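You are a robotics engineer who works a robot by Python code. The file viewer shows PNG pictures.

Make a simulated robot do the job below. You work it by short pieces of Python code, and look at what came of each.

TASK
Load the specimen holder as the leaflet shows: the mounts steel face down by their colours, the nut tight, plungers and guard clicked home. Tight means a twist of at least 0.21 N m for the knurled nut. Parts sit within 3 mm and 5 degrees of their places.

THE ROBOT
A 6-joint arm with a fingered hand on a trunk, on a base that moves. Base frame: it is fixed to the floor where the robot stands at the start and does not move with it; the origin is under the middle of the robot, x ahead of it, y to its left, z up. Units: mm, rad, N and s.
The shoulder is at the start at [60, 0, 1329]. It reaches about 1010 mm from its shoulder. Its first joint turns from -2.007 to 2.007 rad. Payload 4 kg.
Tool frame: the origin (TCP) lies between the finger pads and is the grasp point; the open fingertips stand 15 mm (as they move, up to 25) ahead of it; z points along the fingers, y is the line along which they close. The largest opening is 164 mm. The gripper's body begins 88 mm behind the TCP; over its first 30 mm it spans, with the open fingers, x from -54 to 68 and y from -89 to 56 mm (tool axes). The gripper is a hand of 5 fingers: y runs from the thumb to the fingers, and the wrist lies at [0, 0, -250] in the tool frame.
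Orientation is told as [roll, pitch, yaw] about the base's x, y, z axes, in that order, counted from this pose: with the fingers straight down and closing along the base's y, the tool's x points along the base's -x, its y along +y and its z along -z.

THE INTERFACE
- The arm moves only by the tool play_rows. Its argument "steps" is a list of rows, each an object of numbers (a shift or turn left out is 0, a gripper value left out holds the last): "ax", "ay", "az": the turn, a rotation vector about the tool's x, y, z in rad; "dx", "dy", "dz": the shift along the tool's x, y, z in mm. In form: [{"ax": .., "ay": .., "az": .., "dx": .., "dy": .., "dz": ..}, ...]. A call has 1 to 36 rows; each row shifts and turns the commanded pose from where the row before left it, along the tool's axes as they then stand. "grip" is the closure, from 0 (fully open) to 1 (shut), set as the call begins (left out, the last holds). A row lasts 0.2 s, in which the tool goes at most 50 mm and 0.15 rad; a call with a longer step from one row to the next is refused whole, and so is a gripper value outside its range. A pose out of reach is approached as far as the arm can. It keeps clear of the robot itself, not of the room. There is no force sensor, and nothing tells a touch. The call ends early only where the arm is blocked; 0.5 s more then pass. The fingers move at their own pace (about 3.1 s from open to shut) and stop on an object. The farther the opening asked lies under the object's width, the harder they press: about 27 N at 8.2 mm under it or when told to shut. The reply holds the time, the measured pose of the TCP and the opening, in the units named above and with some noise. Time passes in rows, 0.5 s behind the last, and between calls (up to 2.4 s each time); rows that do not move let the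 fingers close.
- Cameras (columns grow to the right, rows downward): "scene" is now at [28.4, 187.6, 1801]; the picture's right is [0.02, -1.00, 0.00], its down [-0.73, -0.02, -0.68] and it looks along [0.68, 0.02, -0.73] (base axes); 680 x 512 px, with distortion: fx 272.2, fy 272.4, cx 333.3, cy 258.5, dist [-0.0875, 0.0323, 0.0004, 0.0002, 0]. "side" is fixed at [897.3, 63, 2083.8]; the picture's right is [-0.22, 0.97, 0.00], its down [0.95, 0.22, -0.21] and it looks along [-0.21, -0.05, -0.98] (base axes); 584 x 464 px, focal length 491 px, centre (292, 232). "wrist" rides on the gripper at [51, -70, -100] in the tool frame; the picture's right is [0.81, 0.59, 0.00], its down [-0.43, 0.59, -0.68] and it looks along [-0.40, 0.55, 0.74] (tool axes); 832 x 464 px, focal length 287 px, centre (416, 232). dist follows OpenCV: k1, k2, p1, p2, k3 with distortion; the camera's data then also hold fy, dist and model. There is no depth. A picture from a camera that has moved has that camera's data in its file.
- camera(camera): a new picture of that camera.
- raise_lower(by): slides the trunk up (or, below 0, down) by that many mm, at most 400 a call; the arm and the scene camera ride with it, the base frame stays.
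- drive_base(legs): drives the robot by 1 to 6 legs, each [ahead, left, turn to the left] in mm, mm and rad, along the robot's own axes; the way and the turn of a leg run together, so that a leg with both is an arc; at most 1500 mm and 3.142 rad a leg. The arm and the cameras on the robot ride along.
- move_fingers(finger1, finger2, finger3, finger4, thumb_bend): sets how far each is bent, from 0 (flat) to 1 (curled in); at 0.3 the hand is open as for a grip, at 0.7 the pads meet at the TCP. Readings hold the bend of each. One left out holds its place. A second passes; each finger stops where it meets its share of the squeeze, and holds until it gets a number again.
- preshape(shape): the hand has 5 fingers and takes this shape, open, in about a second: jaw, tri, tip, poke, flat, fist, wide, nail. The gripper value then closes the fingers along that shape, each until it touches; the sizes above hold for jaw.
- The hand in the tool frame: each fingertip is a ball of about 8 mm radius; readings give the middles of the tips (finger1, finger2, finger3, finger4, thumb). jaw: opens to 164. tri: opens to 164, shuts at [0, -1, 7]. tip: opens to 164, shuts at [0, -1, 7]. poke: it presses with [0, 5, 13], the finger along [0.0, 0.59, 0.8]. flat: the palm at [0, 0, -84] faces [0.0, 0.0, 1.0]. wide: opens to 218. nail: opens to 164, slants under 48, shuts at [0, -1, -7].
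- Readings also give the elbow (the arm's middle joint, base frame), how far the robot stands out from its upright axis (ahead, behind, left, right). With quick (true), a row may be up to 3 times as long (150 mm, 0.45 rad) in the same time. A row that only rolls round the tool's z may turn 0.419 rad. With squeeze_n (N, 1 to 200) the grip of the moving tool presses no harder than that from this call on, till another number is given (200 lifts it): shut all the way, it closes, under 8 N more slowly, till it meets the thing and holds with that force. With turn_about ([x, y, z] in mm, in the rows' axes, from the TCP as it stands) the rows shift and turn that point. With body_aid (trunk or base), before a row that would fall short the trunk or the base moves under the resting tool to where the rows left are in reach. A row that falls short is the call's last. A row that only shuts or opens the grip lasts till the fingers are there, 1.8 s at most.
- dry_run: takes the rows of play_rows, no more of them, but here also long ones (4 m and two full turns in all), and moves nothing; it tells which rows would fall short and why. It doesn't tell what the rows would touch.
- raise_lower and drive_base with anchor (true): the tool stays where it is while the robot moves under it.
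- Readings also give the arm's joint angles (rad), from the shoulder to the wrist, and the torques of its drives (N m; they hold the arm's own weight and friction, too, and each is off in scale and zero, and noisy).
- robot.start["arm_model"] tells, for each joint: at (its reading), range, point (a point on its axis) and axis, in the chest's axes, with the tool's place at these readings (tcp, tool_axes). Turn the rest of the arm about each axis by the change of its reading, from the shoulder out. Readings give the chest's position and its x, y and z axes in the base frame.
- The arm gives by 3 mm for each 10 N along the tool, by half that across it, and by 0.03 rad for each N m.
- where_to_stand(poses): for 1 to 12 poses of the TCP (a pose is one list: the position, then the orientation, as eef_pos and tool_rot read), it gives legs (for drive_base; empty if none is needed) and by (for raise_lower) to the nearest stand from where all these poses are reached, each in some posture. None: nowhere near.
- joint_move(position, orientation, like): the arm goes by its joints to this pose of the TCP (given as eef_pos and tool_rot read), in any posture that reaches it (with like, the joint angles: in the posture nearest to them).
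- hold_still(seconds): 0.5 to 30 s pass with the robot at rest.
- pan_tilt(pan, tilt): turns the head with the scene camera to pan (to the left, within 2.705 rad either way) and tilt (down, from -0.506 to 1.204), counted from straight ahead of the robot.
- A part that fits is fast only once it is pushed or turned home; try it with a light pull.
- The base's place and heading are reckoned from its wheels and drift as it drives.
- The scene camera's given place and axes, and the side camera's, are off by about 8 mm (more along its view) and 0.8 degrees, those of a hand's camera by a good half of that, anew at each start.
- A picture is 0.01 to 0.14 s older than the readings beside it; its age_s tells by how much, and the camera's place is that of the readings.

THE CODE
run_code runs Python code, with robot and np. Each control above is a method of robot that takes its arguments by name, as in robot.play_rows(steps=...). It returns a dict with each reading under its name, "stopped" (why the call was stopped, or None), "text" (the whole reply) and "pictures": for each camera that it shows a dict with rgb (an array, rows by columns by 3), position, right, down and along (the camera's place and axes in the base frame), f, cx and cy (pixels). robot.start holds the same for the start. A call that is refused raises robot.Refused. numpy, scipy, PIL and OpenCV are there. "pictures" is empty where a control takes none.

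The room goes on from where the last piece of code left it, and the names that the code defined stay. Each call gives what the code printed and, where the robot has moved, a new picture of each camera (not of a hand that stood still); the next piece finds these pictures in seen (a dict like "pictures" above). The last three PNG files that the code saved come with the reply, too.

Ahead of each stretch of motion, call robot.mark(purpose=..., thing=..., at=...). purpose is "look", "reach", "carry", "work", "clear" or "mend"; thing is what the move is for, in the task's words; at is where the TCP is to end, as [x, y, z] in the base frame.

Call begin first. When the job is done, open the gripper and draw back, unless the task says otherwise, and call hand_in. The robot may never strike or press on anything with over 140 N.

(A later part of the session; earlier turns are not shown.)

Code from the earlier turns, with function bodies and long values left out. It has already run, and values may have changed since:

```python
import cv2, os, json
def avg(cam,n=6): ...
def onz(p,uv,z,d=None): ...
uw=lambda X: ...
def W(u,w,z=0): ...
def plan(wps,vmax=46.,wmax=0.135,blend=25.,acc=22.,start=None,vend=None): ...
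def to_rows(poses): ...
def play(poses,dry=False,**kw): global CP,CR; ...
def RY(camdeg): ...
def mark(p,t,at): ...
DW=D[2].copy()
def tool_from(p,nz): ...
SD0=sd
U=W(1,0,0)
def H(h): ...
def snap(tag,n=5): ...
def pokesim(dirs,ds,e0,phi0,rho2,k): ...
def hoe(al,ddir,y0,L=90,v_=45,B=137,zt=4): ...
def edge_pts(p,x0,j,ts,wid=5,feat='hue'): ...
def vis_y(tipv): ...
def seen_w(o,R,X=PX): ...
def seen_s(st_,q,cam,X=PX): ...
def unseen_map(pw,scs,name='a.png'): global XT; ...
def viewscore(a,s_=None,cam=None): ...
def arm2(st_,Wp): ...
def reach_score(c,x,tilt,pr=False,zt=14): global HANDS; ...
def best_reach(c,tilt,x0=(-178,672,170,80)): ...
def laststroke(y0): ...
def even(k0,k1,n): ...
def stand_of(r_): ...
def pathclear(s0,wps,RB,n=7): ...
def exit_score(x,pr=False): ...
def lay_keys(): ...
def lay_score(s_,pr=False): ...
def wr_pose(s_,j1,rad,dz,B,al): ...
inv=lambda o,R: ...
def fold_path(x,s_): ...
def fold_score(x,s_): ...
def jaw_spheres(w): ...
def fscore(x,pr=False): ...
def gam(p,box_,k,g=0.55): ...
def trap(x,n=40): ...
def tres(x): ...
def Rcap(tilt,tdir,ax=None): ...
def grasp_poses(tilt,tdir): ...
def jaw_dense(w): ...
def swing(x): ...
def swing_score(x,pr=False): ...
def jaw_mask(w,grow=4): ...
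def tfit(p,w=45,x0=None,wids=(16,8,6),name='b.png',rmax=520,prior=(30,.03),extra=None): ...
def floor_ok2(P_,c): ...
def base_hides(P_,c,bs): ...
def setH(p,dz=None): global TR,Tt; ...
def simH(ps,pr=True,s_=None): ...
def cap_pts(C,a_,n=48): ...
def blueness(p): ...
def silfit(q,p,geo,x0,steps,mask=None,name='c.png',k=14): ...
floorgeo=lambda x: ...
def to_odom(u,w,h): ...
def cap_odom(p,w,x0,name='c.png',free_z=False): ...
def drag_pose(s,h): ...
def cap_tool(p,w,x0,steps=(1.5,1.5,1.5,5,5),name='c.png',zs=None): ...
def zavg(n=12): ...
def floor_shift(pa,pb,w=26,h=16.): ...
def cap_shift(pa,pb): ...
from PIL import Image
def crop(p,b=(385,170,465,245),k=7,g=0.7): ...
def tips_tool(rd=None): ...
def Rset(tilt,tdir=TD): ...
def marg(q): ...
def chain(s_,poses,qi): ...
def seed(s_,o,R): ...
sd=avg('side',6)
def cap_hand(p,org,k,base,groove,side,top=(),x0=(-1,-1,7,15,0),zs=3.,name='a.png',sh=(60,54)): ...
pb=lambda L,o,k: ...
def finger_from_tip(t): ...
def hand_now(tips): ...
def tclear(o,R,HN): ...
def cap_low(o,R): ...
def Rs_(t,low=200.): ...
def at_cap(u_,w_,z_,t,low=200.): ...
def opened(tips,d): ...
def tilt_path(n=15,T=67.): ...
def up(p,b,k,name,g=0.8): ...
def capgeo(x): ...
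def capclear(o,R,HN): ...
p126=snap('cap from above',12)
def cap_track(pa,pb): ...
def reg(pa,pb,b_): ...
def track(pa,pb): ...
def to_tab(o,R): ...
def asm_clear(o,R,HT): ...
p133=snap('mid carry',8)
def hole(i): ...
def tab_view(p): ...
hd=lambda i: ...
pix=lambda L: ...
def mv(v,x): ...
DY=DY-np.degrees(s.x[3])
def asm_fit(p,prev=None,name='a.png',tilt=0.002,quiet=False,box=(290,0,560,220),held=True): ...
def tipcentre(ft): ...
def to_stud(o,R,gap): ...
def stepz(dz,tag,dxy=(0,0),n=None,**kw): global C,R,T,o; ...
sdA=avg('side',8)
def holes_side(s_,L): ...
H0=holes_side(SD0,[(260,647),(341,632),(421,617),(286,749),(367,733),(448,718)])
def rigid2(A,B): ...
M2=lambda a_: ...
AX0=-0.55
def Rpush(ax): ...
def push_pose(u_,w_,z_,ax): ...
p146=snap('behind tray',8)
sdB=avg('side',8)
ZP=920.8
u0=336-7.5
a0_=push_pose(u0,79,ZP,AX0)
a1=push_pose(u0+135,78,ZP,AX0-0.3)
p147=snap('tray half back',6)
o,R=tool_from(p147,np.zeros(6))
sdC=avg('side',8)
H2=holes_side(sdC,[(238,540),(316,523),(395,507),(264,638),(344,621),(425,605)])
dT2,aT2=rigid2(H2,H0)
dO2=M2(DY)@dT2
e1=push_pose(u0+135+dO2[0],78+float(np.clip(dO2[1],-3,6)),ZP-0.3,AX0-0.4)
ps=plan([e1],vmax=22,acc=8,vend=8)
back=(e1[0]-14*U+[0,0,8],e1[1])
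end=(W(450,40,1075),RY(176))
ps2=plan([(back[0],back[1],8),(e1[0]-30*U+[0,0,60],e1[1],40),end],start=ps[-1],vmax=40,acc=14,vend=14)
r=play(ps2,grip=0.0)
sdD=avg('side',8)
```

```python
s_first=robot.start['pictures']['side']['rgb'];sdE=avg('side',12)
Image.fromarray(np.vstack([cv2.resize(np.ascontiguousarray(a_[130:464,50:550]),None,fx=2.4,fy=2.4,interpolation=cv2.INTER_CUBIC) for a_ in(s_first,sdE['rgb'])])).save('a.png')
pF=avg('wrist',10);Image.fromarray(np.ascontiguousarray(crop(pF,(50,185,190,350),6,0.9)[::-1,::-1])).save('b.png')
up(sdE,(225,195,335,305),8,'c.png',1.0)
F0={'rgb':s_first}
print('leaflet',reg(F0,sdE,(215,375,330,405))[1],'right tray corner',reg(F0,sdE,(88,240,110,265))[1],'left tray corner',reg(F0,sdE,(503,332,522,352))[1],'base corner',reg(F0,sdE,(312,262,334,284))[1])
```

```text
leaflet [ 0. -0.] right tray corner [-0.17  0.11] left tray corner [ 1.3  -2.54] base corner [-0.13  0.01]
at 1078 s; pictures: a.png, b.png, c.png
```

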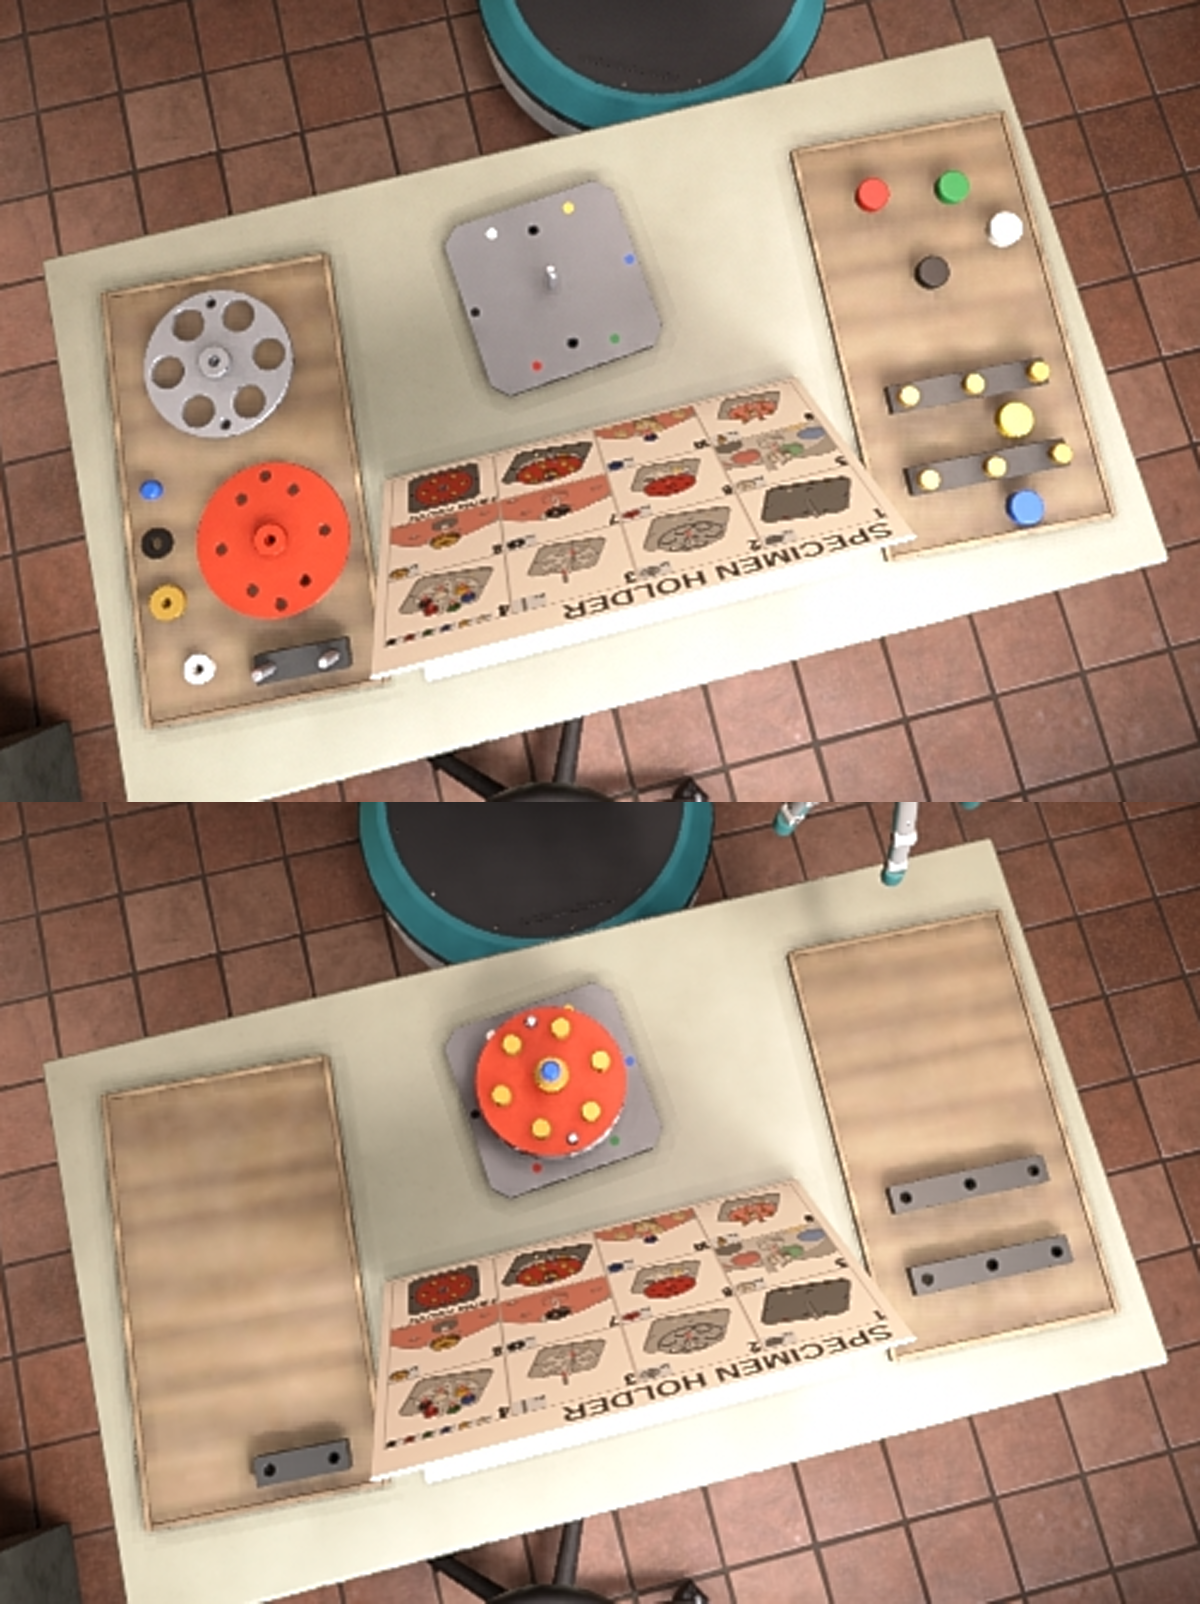

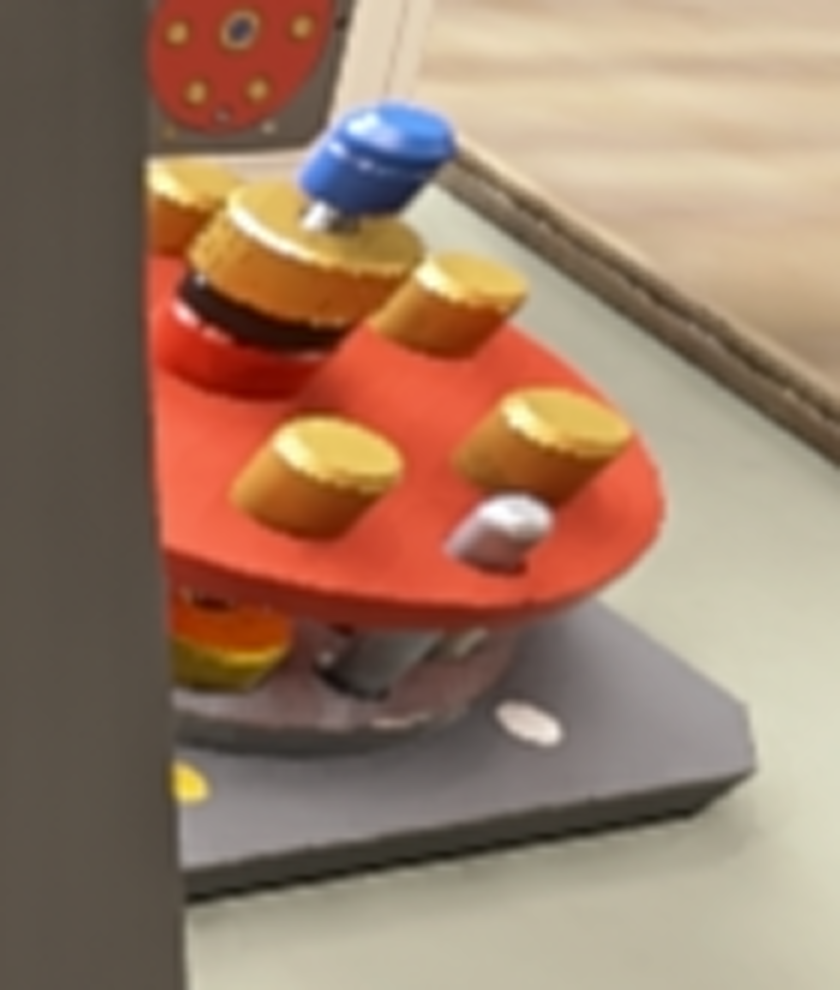

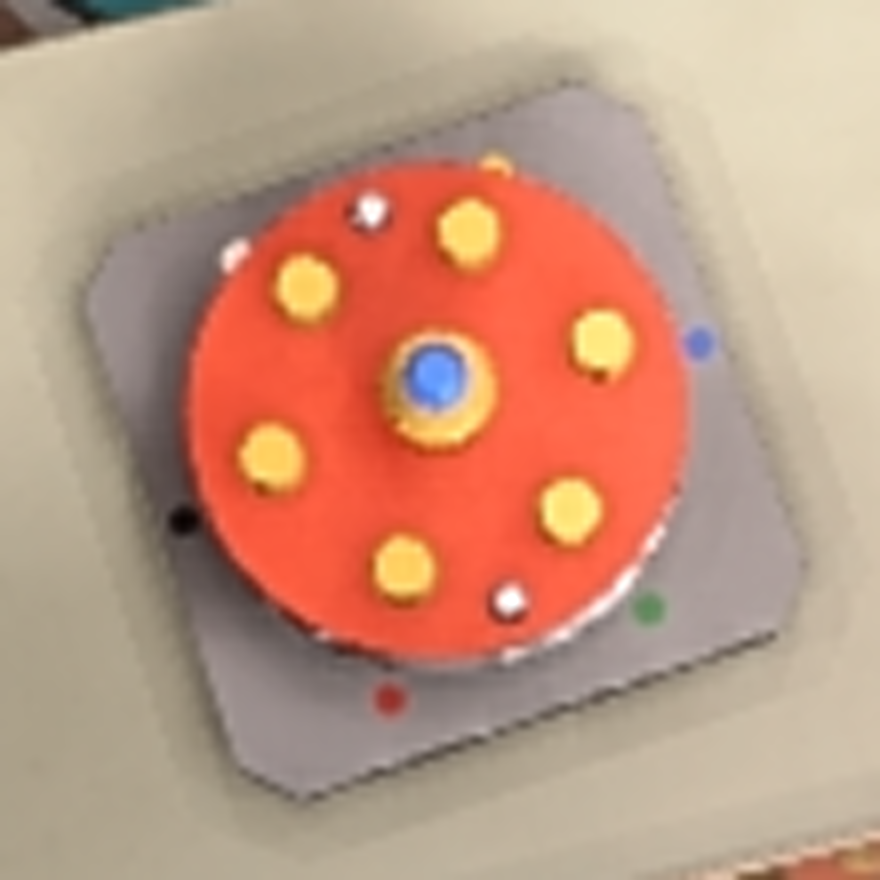

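Request:
hand_in()

```text
Handed in.
```

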